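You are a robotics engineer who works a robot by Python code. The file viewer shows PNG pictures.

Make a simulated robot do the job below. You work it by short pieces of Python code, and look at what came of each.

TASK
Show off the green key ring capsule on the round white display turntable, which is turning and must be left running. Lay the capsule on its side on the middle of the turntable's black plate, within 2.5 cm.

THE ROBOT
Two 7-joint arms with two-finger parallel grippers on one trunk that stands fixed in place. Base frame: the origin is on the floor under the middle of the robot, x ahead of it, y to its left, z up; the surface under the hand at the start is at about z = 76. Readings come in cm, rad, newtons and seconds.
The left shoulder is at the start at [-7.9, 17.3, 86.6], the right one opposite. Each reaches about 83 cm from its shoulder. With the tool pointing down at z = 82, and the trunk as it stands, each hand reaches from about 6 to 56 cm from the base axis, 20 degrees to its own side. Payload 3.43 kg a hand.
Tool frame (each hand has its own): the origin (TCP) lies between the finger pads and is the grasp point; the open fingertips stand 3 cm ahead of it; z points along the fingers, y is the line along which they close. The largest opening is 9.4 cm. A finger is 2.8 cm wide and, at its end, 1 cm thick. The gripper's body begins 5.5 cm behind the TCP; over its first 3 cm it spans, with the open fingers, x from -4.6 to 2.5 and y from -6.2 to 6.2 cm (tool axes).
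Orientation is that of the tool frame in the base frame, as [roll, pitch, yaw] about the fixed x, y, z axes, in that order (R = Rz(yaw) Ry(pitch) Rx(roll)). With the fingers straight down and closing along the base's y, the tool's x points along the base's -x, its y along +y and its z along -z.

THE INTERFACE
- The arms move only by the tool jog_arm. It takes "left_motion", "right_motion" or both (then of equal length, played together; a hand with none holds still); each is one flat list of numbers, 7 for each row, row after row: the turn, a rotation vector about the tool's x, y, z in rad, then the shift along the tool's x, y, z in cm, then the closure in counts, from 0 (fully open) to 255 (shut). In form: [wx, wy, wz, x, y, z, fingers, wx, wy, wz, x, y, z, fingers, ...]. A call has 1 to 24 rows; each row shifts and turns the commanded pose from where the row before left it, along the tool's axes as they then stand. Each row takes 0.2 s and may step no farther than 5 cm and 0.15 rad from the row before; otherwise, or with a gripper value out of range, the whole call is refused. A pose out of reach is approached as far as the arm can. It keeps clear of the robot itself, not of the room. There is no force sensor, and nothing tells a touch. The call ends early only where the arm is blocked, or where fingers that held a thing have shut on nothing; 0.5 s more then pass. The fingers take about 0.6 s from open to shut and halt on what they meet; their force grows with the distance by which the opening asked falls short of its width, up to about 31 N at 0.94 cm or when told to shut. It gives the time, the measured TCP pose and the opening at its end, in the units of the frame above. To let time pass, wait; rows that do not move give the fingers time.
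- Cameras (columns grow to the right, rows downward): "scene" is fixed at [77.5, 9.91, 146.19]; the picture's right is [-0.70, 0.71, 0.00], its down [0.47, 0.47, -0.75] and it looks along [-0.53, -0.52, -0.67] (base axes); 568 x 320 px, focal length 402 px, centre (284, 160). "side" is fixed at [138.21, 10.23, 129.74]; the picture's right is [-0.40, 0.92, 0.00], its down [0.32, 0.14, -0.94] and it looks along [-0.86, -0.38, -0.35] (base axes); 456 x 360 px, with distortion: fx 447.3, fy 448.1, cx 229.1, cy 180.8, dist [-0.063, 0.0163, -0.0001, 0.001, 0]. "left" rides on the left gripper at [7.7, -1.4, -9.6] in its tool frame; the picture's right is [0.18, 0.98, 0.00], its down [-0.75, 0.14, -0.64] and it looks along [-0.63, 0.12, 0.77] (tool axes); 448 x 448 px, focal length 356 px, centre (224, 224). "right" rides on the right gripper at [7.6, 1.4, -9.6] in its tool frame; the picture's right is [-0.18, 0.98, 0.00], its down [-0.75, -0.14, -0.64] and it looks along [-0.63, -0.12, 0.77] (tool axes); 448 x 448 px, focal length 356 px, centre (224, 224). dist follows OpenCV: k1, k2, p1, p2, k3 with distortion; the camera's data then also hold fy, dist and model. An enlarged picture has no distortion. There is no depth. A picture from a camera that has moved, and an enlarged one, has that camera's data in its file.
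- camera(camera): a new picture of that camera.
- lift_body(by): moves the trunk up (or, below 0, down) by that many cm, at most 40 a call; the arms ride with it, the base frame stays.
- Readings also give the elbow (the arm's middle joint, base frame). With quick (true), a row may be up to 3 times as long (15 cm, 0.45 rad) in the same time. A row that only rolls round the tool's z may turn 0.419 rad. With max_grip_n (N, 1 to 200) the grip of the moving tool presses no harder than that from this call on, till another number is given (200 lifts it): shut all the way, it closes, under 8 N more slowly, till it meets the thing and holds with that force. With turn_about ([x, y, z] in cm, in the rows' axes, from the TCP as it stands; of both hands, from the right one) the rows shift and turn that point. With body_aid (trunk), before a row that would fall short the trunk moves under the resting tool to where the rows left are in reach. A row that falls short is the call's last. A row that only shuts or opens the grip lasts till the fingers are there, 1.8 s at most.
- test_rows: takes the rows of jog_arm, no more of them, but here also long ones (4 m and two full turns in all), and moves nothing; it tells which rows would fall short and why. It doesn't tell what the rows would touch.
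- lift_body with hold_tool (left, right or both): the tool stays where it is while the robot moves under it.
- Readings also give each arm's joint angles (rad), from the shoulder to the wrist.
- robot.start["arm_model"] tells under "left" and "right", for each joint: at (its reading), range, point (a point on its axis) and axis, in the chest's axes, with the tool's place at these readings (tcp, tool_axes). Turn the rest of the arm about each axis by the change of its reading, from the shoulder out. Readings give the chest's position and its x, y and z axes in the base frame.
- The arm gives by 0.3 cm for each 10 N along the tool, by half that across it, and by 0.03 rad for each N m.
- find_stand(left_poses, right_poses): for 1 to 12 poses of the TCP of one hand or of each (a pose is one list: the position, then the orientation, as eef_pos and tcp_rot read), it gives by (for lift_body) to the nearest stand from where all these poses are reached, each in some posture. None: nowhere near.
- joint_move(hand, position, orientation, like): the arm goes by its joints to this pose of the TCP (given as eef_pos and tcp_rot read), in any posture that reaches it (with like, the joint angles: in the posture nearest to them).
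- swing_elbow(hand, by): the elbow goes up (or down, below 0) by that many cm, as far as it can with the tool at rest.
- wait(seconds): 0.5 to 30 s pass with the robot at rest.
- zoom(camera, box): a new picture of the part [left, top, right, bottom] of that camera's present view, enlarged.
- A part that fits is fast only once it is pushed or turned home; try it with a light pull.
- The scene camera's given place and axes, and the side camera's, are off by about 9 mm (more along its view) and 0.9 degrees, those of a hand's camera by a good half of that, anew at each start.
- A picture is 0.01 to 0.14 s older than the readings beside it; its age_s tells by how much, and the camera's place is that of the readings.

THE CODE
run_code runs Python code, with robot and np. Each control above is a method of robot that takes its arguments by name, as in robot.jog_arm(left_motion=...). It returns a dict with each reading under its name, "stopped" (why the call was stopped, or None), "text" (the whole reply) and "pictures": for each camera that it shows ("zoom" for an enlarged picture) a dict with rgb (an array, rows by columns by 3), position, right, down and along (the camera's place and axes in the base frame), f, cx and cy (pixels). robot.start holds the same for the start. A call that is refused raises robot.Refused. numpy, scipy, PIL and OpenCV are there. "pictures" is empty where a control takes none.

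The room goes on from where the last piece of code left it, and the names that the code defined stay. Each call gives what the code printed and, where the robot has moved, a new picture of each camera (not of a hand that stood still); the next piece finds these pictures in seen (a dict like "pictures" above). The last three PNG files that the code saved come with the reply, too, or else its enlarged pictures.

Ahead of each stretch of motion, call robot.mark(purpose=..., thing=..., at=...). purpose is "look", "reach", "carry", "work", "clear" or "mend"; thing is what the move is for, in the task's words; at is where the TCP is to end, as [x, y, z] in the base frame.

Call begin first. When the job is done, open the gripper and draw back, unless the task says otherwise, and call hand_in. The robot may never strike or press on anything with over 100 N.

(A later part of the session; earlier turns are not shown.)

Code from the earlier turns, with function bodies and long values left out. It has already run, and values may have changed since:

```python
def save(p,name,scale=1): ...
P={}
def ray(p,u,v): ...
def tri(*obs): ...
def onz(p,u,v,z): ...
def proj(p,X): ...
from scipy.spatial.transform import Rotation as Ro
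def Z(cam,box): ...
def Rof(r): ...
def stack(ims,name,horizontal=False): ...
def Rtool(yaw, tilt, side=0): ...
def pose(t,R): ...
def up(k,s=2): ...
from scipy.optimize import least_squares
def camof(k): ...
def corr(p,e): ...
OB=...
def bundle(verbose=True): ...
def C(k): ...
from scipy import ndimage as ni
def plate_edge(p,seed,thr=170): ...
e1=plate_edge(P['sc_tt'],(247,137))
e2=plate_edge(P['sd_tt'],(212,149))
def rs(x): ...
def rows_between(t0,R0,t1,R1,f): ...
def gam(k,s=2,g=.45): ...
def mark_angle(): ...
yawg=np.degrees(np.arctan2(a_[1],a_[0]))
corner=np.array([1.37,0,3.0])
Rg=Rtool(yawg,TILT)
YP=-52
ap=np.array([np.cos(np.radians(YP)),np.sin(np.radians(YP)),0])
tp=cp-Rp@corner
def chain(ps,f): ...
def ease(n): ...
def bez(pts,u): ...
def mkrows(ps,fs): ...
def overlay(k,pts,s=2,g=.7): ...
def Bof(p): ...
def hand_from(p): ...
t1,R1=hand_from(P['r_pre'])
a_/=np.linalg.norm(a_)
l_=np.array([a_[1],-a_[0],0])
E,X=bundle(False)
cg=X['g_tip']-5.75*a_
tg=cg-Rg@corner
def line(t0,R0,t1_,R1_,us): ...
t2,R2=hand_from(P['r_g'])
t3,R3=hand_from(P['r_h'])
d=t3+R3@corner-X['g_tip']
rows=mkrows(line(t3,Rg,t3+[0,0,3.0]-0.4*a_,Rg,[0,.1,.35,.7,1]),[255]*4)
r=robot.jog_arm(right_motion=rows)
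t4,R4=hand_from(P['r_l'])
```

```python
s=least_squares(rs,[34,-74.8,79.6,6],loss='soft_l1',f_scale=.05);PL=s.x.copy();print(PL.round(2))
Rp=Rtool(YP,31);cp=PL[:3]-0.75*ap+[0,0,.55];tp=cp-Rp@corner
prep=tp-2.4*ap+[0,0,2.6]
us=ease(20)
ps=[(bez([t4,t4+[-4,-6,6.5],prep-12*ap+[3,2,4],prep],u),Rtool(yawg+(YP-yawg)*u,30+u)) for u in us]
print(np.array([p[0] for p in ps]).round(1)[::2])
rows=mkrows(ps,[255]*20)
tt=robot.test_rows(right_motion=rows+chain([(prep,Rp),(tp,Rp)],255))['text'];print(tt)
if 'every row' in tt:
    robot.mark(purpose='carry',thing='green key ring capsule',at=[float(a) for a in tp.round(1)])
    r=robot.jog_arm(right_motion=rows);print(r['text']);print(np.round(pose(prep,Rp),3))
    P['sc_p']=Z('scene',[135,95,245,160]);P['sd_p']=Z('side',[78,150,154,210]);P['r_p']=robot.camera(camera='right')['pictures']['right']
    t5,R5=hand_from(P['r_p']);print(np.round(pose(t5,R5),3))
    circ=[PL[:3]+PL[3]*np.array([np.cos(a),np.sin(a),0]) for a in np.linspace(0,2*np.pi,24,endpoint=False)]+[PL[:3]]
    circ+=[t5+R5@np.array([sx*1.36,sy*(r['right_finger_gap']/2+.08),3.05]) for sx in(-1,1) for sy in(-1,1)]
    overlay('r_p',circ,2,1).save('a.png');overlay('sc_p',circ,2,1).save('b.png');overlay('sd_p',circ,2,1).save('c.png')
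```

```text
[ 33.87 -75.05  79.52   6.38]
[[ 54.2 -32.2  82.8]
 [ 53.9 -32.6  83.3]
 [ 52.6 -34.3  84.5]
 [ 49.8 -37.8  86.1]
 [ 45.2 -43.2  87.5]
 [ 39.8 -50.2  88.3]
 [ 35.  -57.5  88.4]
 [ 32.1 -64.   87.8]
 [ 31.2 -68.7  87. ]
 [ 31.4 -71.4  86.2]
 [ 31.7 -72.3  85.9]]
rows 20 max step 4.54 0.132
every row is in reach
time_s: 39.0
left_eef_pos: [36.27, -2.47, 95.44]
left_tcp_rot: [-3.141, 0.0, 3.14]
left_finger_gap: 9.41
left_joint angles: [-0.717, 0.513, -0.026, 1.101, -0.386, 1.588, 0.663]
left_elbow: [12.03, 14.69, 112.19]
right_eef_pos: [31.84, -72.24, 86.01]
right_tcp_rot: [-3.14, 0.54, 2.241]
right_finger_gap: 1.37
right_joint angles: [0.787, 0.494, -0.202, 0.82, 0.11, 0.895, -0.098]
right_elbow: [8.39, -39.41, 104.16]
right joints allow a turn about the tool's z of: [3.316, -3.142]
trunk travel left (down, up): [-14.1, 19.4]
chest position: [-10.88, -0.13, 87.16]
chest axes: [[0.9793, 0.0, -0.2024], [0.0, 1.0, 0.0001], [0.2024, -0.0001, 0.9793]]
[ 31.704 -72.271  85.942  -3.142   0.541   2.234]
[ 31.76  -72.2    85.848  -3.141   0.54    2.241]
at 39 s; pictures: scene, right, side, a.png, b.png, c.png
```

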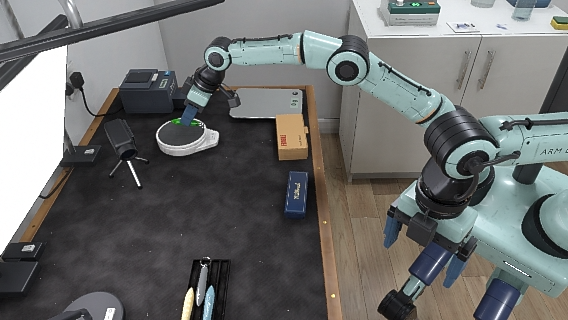

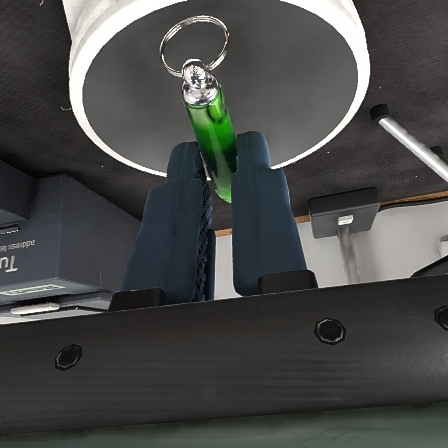

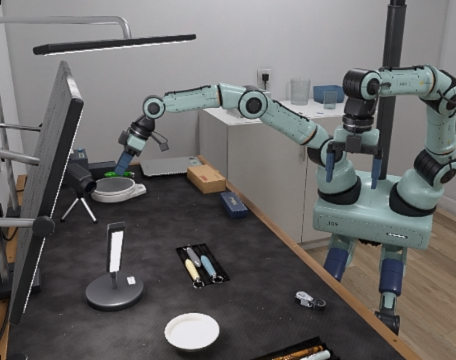

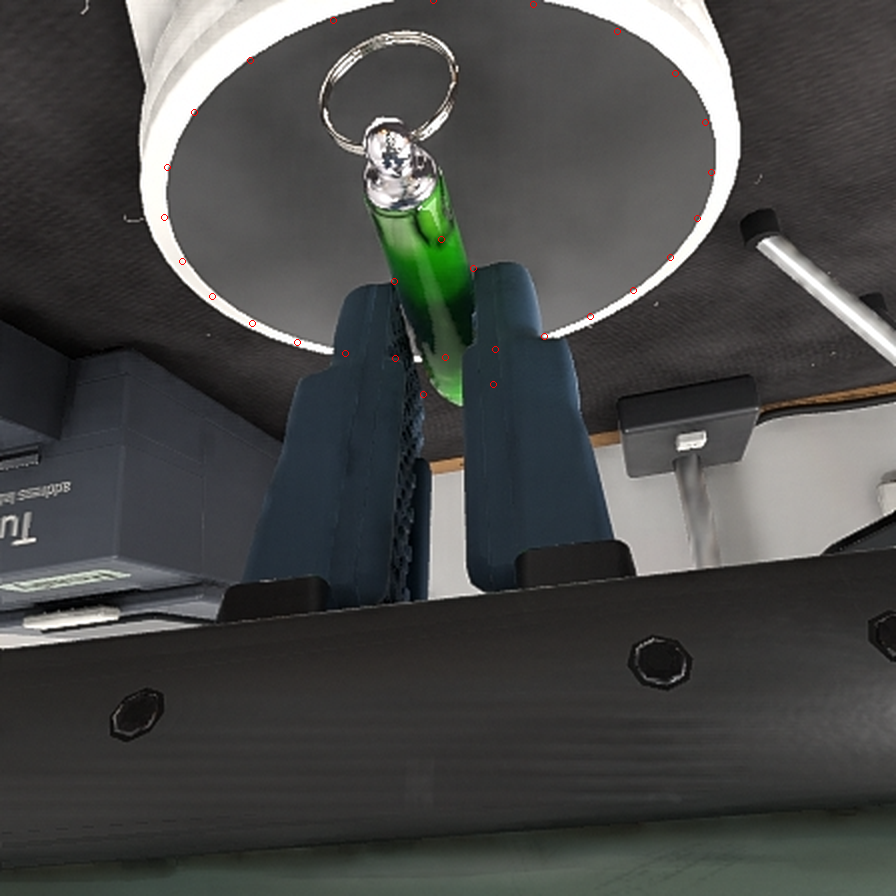

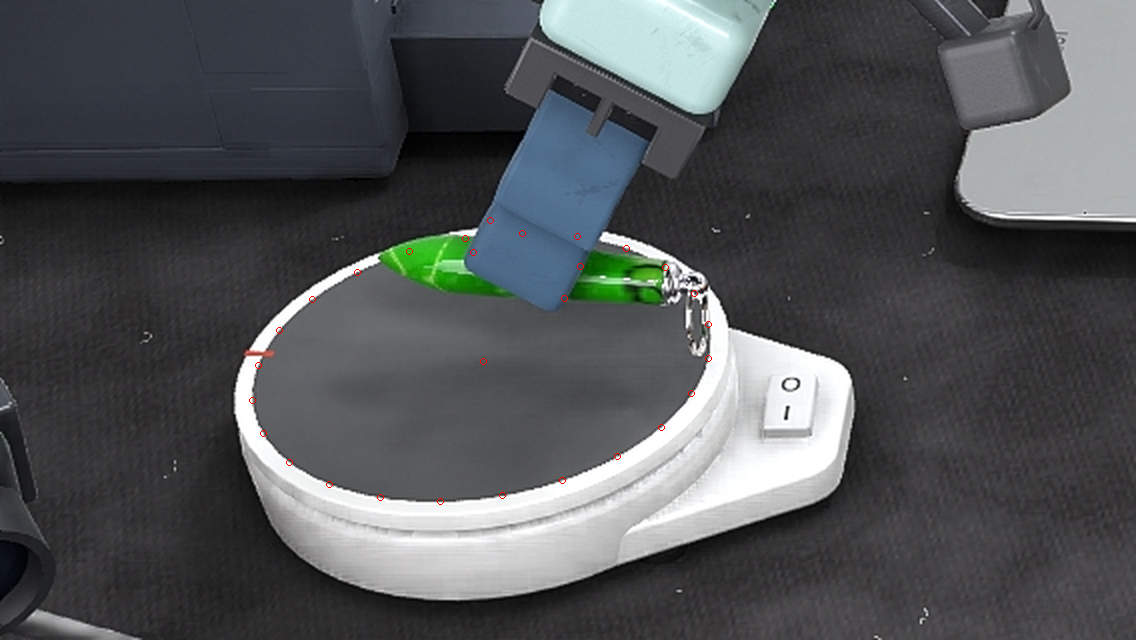

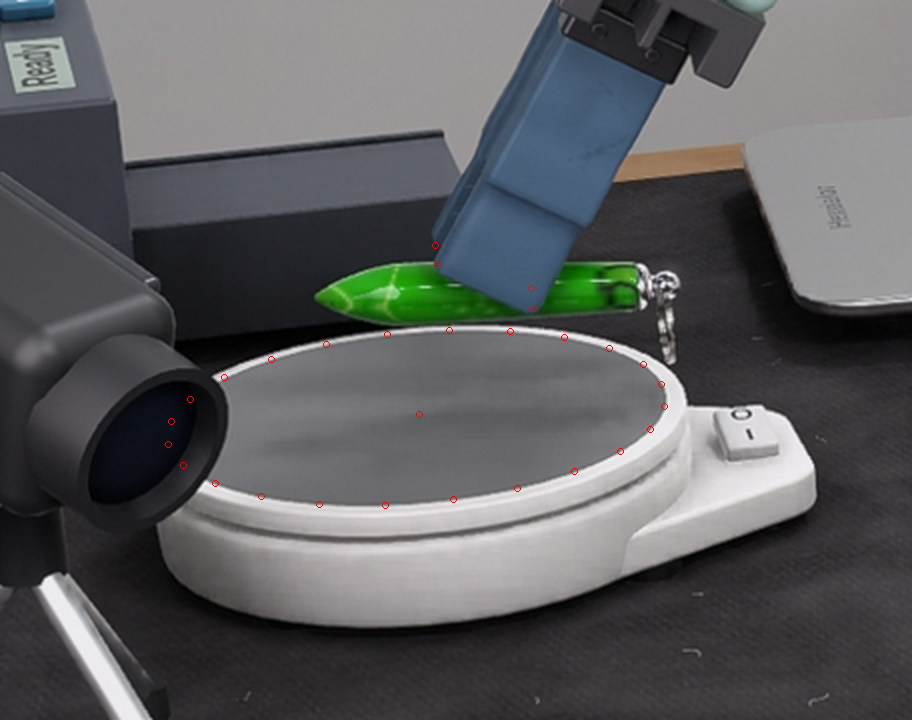

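```python
p=P['r_p'];g=p['rgb'].astype(float).mean(2);e3=[]
for a in np.linspace(0,2*np.pi,180,endpoint=False):
    rr_=np.arange(5.9,6.8,.01);uv=proj(C('r_p'),PL[:3]+rr_[:,None]*np.array([np.cos(a),np.sin(a),0]))
    if uv.min()<1: continue
    val=ni.map_coordinates(g,[uv[:,1]-.5,uv[:,0]-.5],order=1);i=np.argmax(val>170)
    if i>0 and 65<val[0]<120 and val[-1]>200: e3.append(uv[i])
e3=np.array(e3);print(len(e3))
def rs3(x,sets):
    return [np.linalg.norm(onz(q,u,v,x[2])[:2]-x[:2])-x[3] for q,e in sets for u,v in e]
sets=[(C('sc_tt'),e1),(C('sd_tt'),e2),(C('r_p'),e3)]
s=least_squares(rs3,PL,args=(sets,),loss='soft_l1',f_scale=.05);print(s.x.round(2),np.std(s.fun));PL2=s.x
s=least_squares(lambda x:rs3(np.r_[x,6.38],sets[2:]),PL[:3],loss='soft_l1',f_scale=.05);print(s.x.round(2),np.std(s.fun))
tip=tri((C('sc_p'),379/2,256/2),(C('sd_p'),314/2,297/2));kn=tri((C('sc_p'),693/2,285/2),(C('sd_p'),665/2,285/2),(C('r_p'),390/2,146/2))
print(tip,kn,(t5+R5@corner).round(2))
```

```text
75
[ 33.89 -75.01  79.53   6.38] 0.030835808956318354
[ 33.91 -74.95  79.49] 0.00910168368803915
(array([ 35.31, -76.93,  82.98]), [0.0, 0.0]) (array([ 29.84, -69.84,  82.6 ]), [0.04, 0.02, 0.06]) [ 31.99 -72.49  82.57]
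at 39 s; pictures: none, as the robot has not moved
```

```python
tpl=t5+np.array([1.58,-1.95,-2.43])
robot.mark(purpose='carry',thing='green key ring capsule',at=[float(a) for a in tpl.round(1)])
rows=mkrows(line(t5,R5,tpl,R5,[0,.18,.42,.66,.86,1]),[255]*5)
tend=tpl-13*ap+[0,0,13]
ps=[(bez([tpl,tpl+[0,0,6]-2.5*ap,tend],u),R5) for u in (0,.12,.32,.52,.7,.85,.95,1)]
rows2=[0,0,0,0,0,0,125]+mkrows(ps,[100,70,40,10,0,0,0])
r=robot.jog_arm(right_motion=rows);print(r['stopped'],r['right_eef_pos'],r['right_tcp_rot'],r['right_finger_gap'],tpl.round(2))
err=np.array(r['right_eef_pos'])-tpl
if r['stopped'] is None and err[2]<0.25 and np.linalg.norm(err[:2])<0.7:
    robot.mark(purpose='clear',thing='green key ring capsule',at=[float(a) for a in tend.round(1)])
    r=robot.jog_arm(right_motion=rows2);print(r['stopped'],r['right_eef_pos'],r['right_tcp_rot'],r['right_finger_gap'])
P['sc_e']=Z('scene',[135,95,245,160]);P['sd_e']=Z('side',[78,150,154,210])
up('sc_e').save('a.png');up('sd_e').save('b.png')
```

```text
rows 5 max step 0.84 0.0
rows 7 max step 3.57 0.0
None [33.17, -74.04, 83.61] [-3.14, 0.54, 2.241] 1.37 [ 33.34 -74.15  83.42]
None [25.4, -63.83, 96.48] [-3.136, 0.539, 2.238] 9.39
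at 44 s; pictures: scene, right, side, a.png, b.png
```

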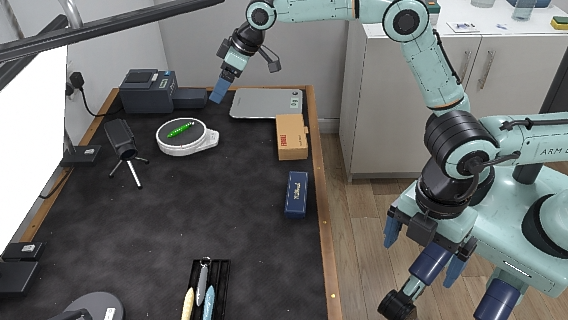

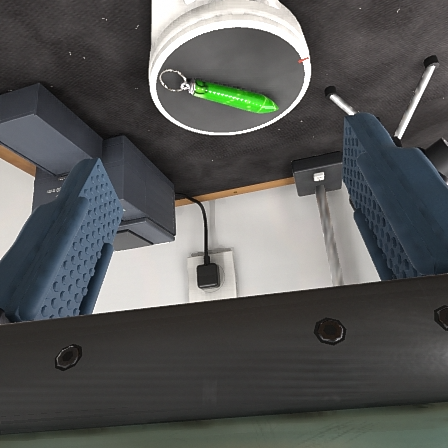

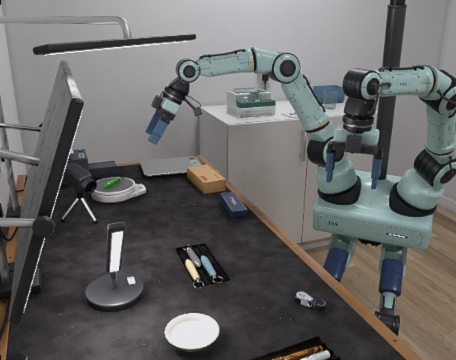

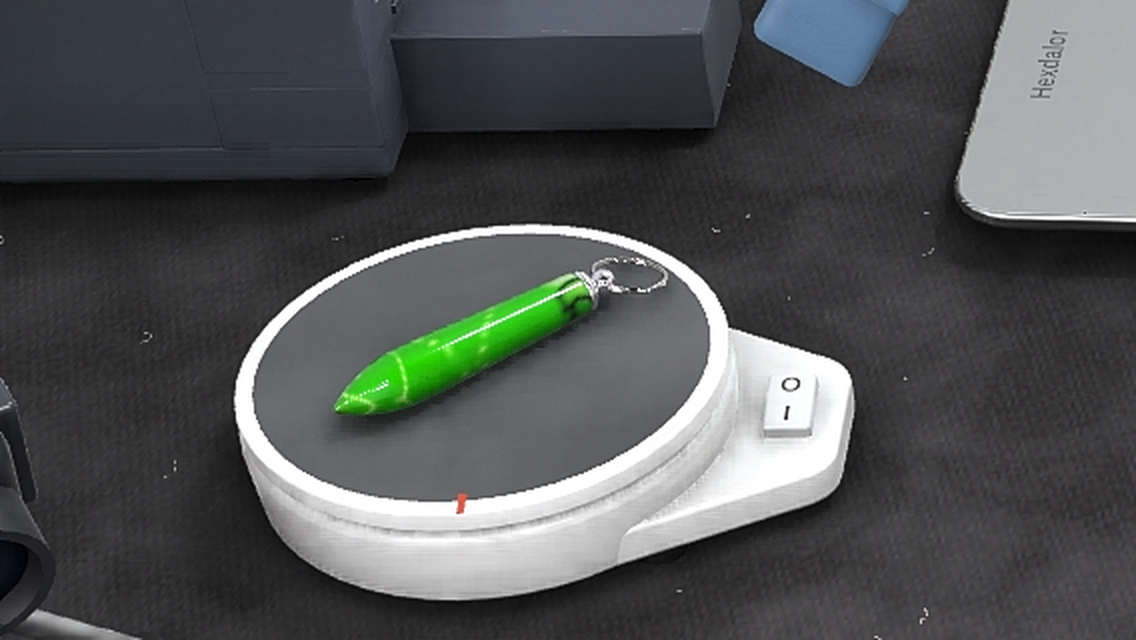

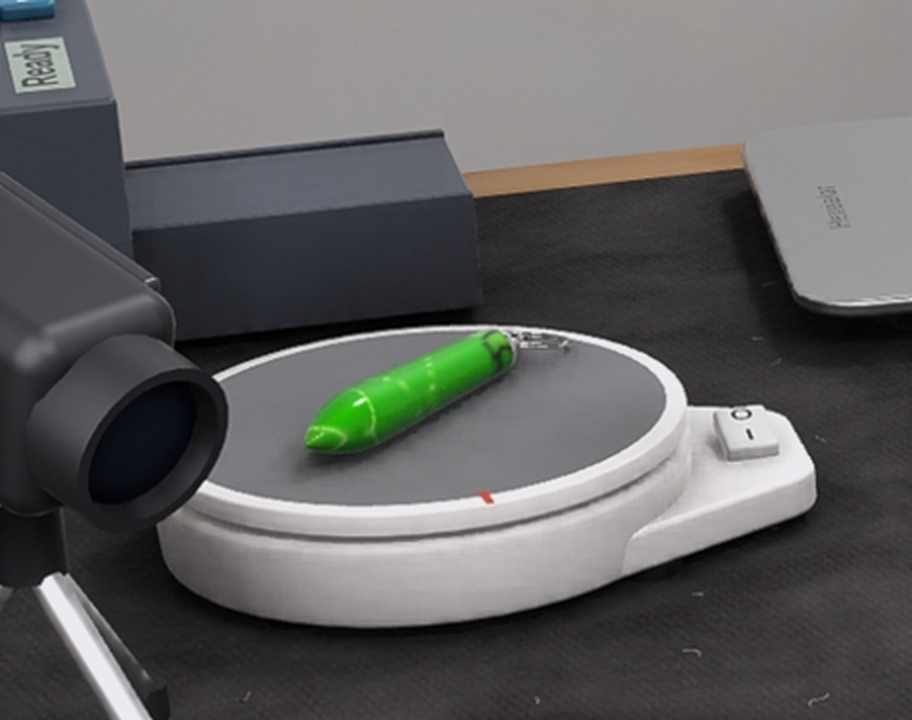

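```python
def capstate():
    _,ang,p=mark_angle();a=p['rgb'].astype(int)
    m=ni.binary_fill_holes(ni.binary_closing((a[...,1]-a[...,2]>50)&(a[...,1]-a[...,0]>15),iterations=2));v,u=np.nonzero(m)
    q=corr(p,E[0]);xy=np.array([onz(q,x+.5,y+.5,PL2[2]+.78)[:2] for x,y in zip(u,v)])-PL2[:2]
    c=xy.mean(0);d=np.linalg.svd(xy-c,full_matrices=False)[2][0]
    print('mark',ang,'offset',np.linalg.norm(c).round(2),'axis vs mark',None if ang is None else ((np.degrees(np.arctan2(d[1],d[0]))-ang)%180).round(1))
    return p
capstate()
for i in range(3):
    robot.wait(seconds=3);p=capstate()
save(p,'a.png',2);save(Z('side',[165,222,241,282]),'b.png',2)
```

```text
mark 127.0 offset 0.49 axis vs mark 129.2
mark -154.8 offset 0.54 axis vs mark 132.8
mark -78.0 offset 0.79 axis vs mark 130.9
mark 0.2 offset 0.57 axis vs mark 125.9
at 57 s; pictures: scene, side, a.png, b.png
```

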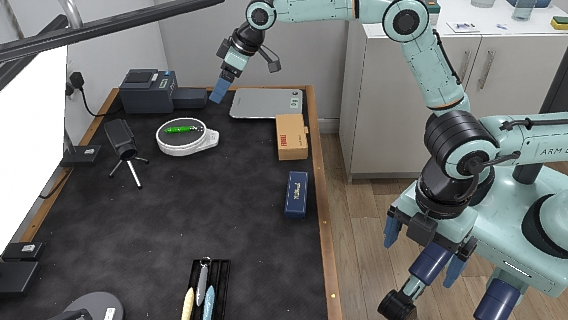

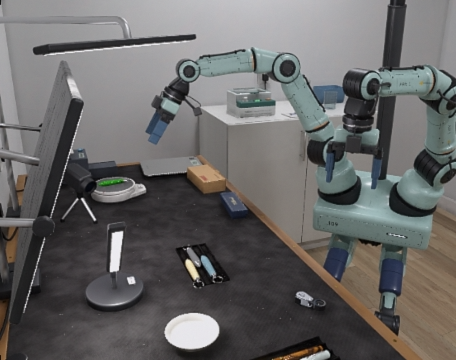

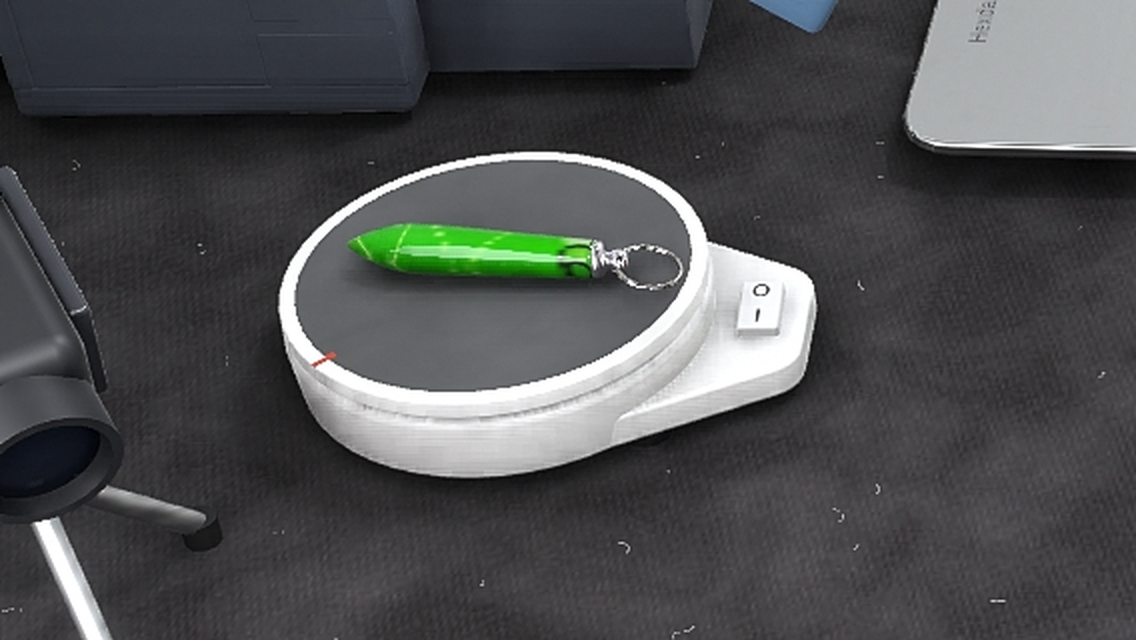

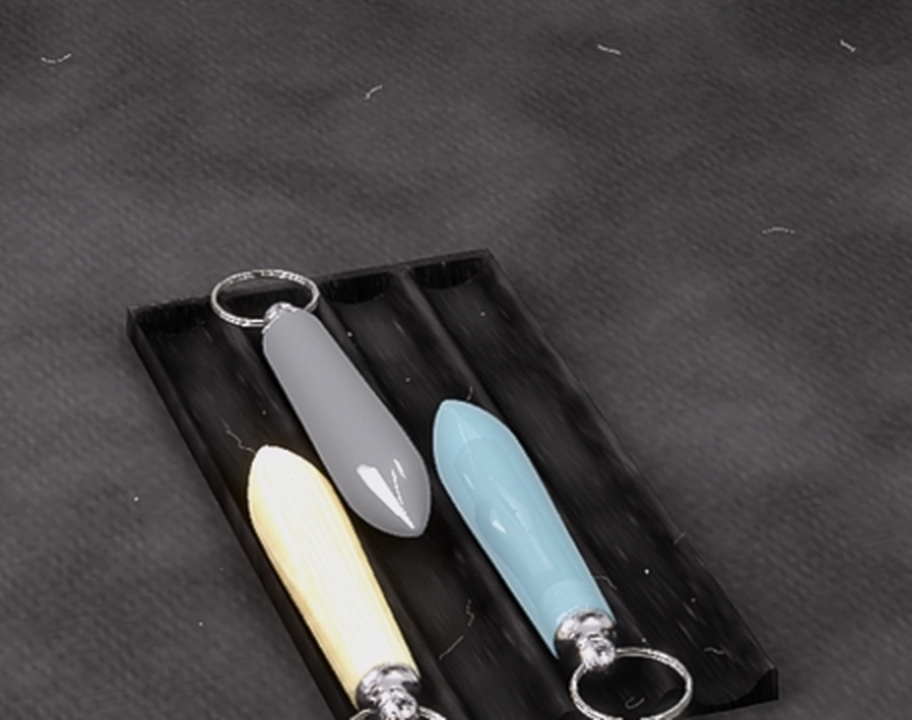

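```python
robot.wait(seconds=15)
for i in range(6):
    p=capstate()
for i in range(3):
    robot.wait(seconds=1);p=capstate()
save(p,'a.png',2)
```

```text
mark 88.0 offset 0.49 axis vs mark 130.3
mark 92.8 offset 0.5 axis vs mark 130.2
mark 96.0 offset 0.49 axis vs mark 130.2
mark 99.2 offset 0.48 axis vs mark 130.0
mark 102.5 offset 0.48 axis vs mark 130.0
mark 105.6 offset 0.49 axis vs mark 129.9
mark 135.8 offset 0.5 axis vs mark 129.4
mark 164.6 offset 0.52 axis vs mark 129.9
mark -166.6 offset 0.53 axis vs mark 131.9
at 80 s; pictures: scene, side, a.png
```

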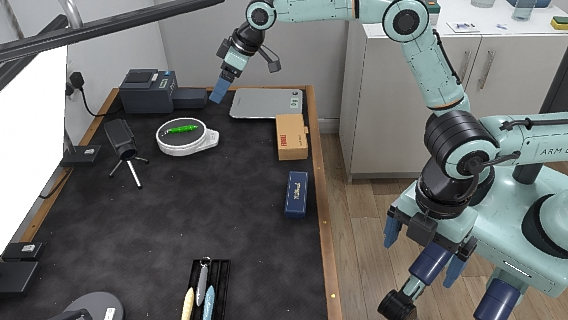

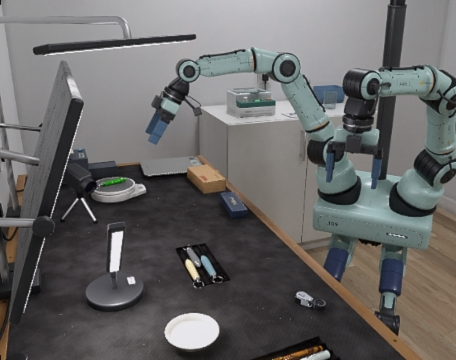

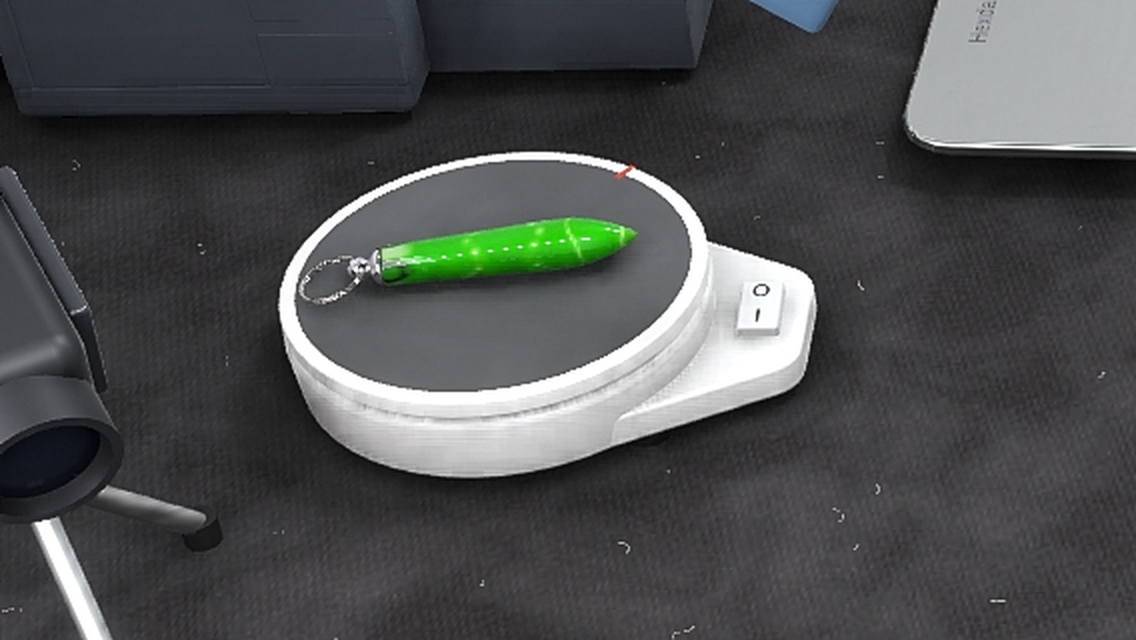

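Request:
hand_in()

```text
Handed in.
```

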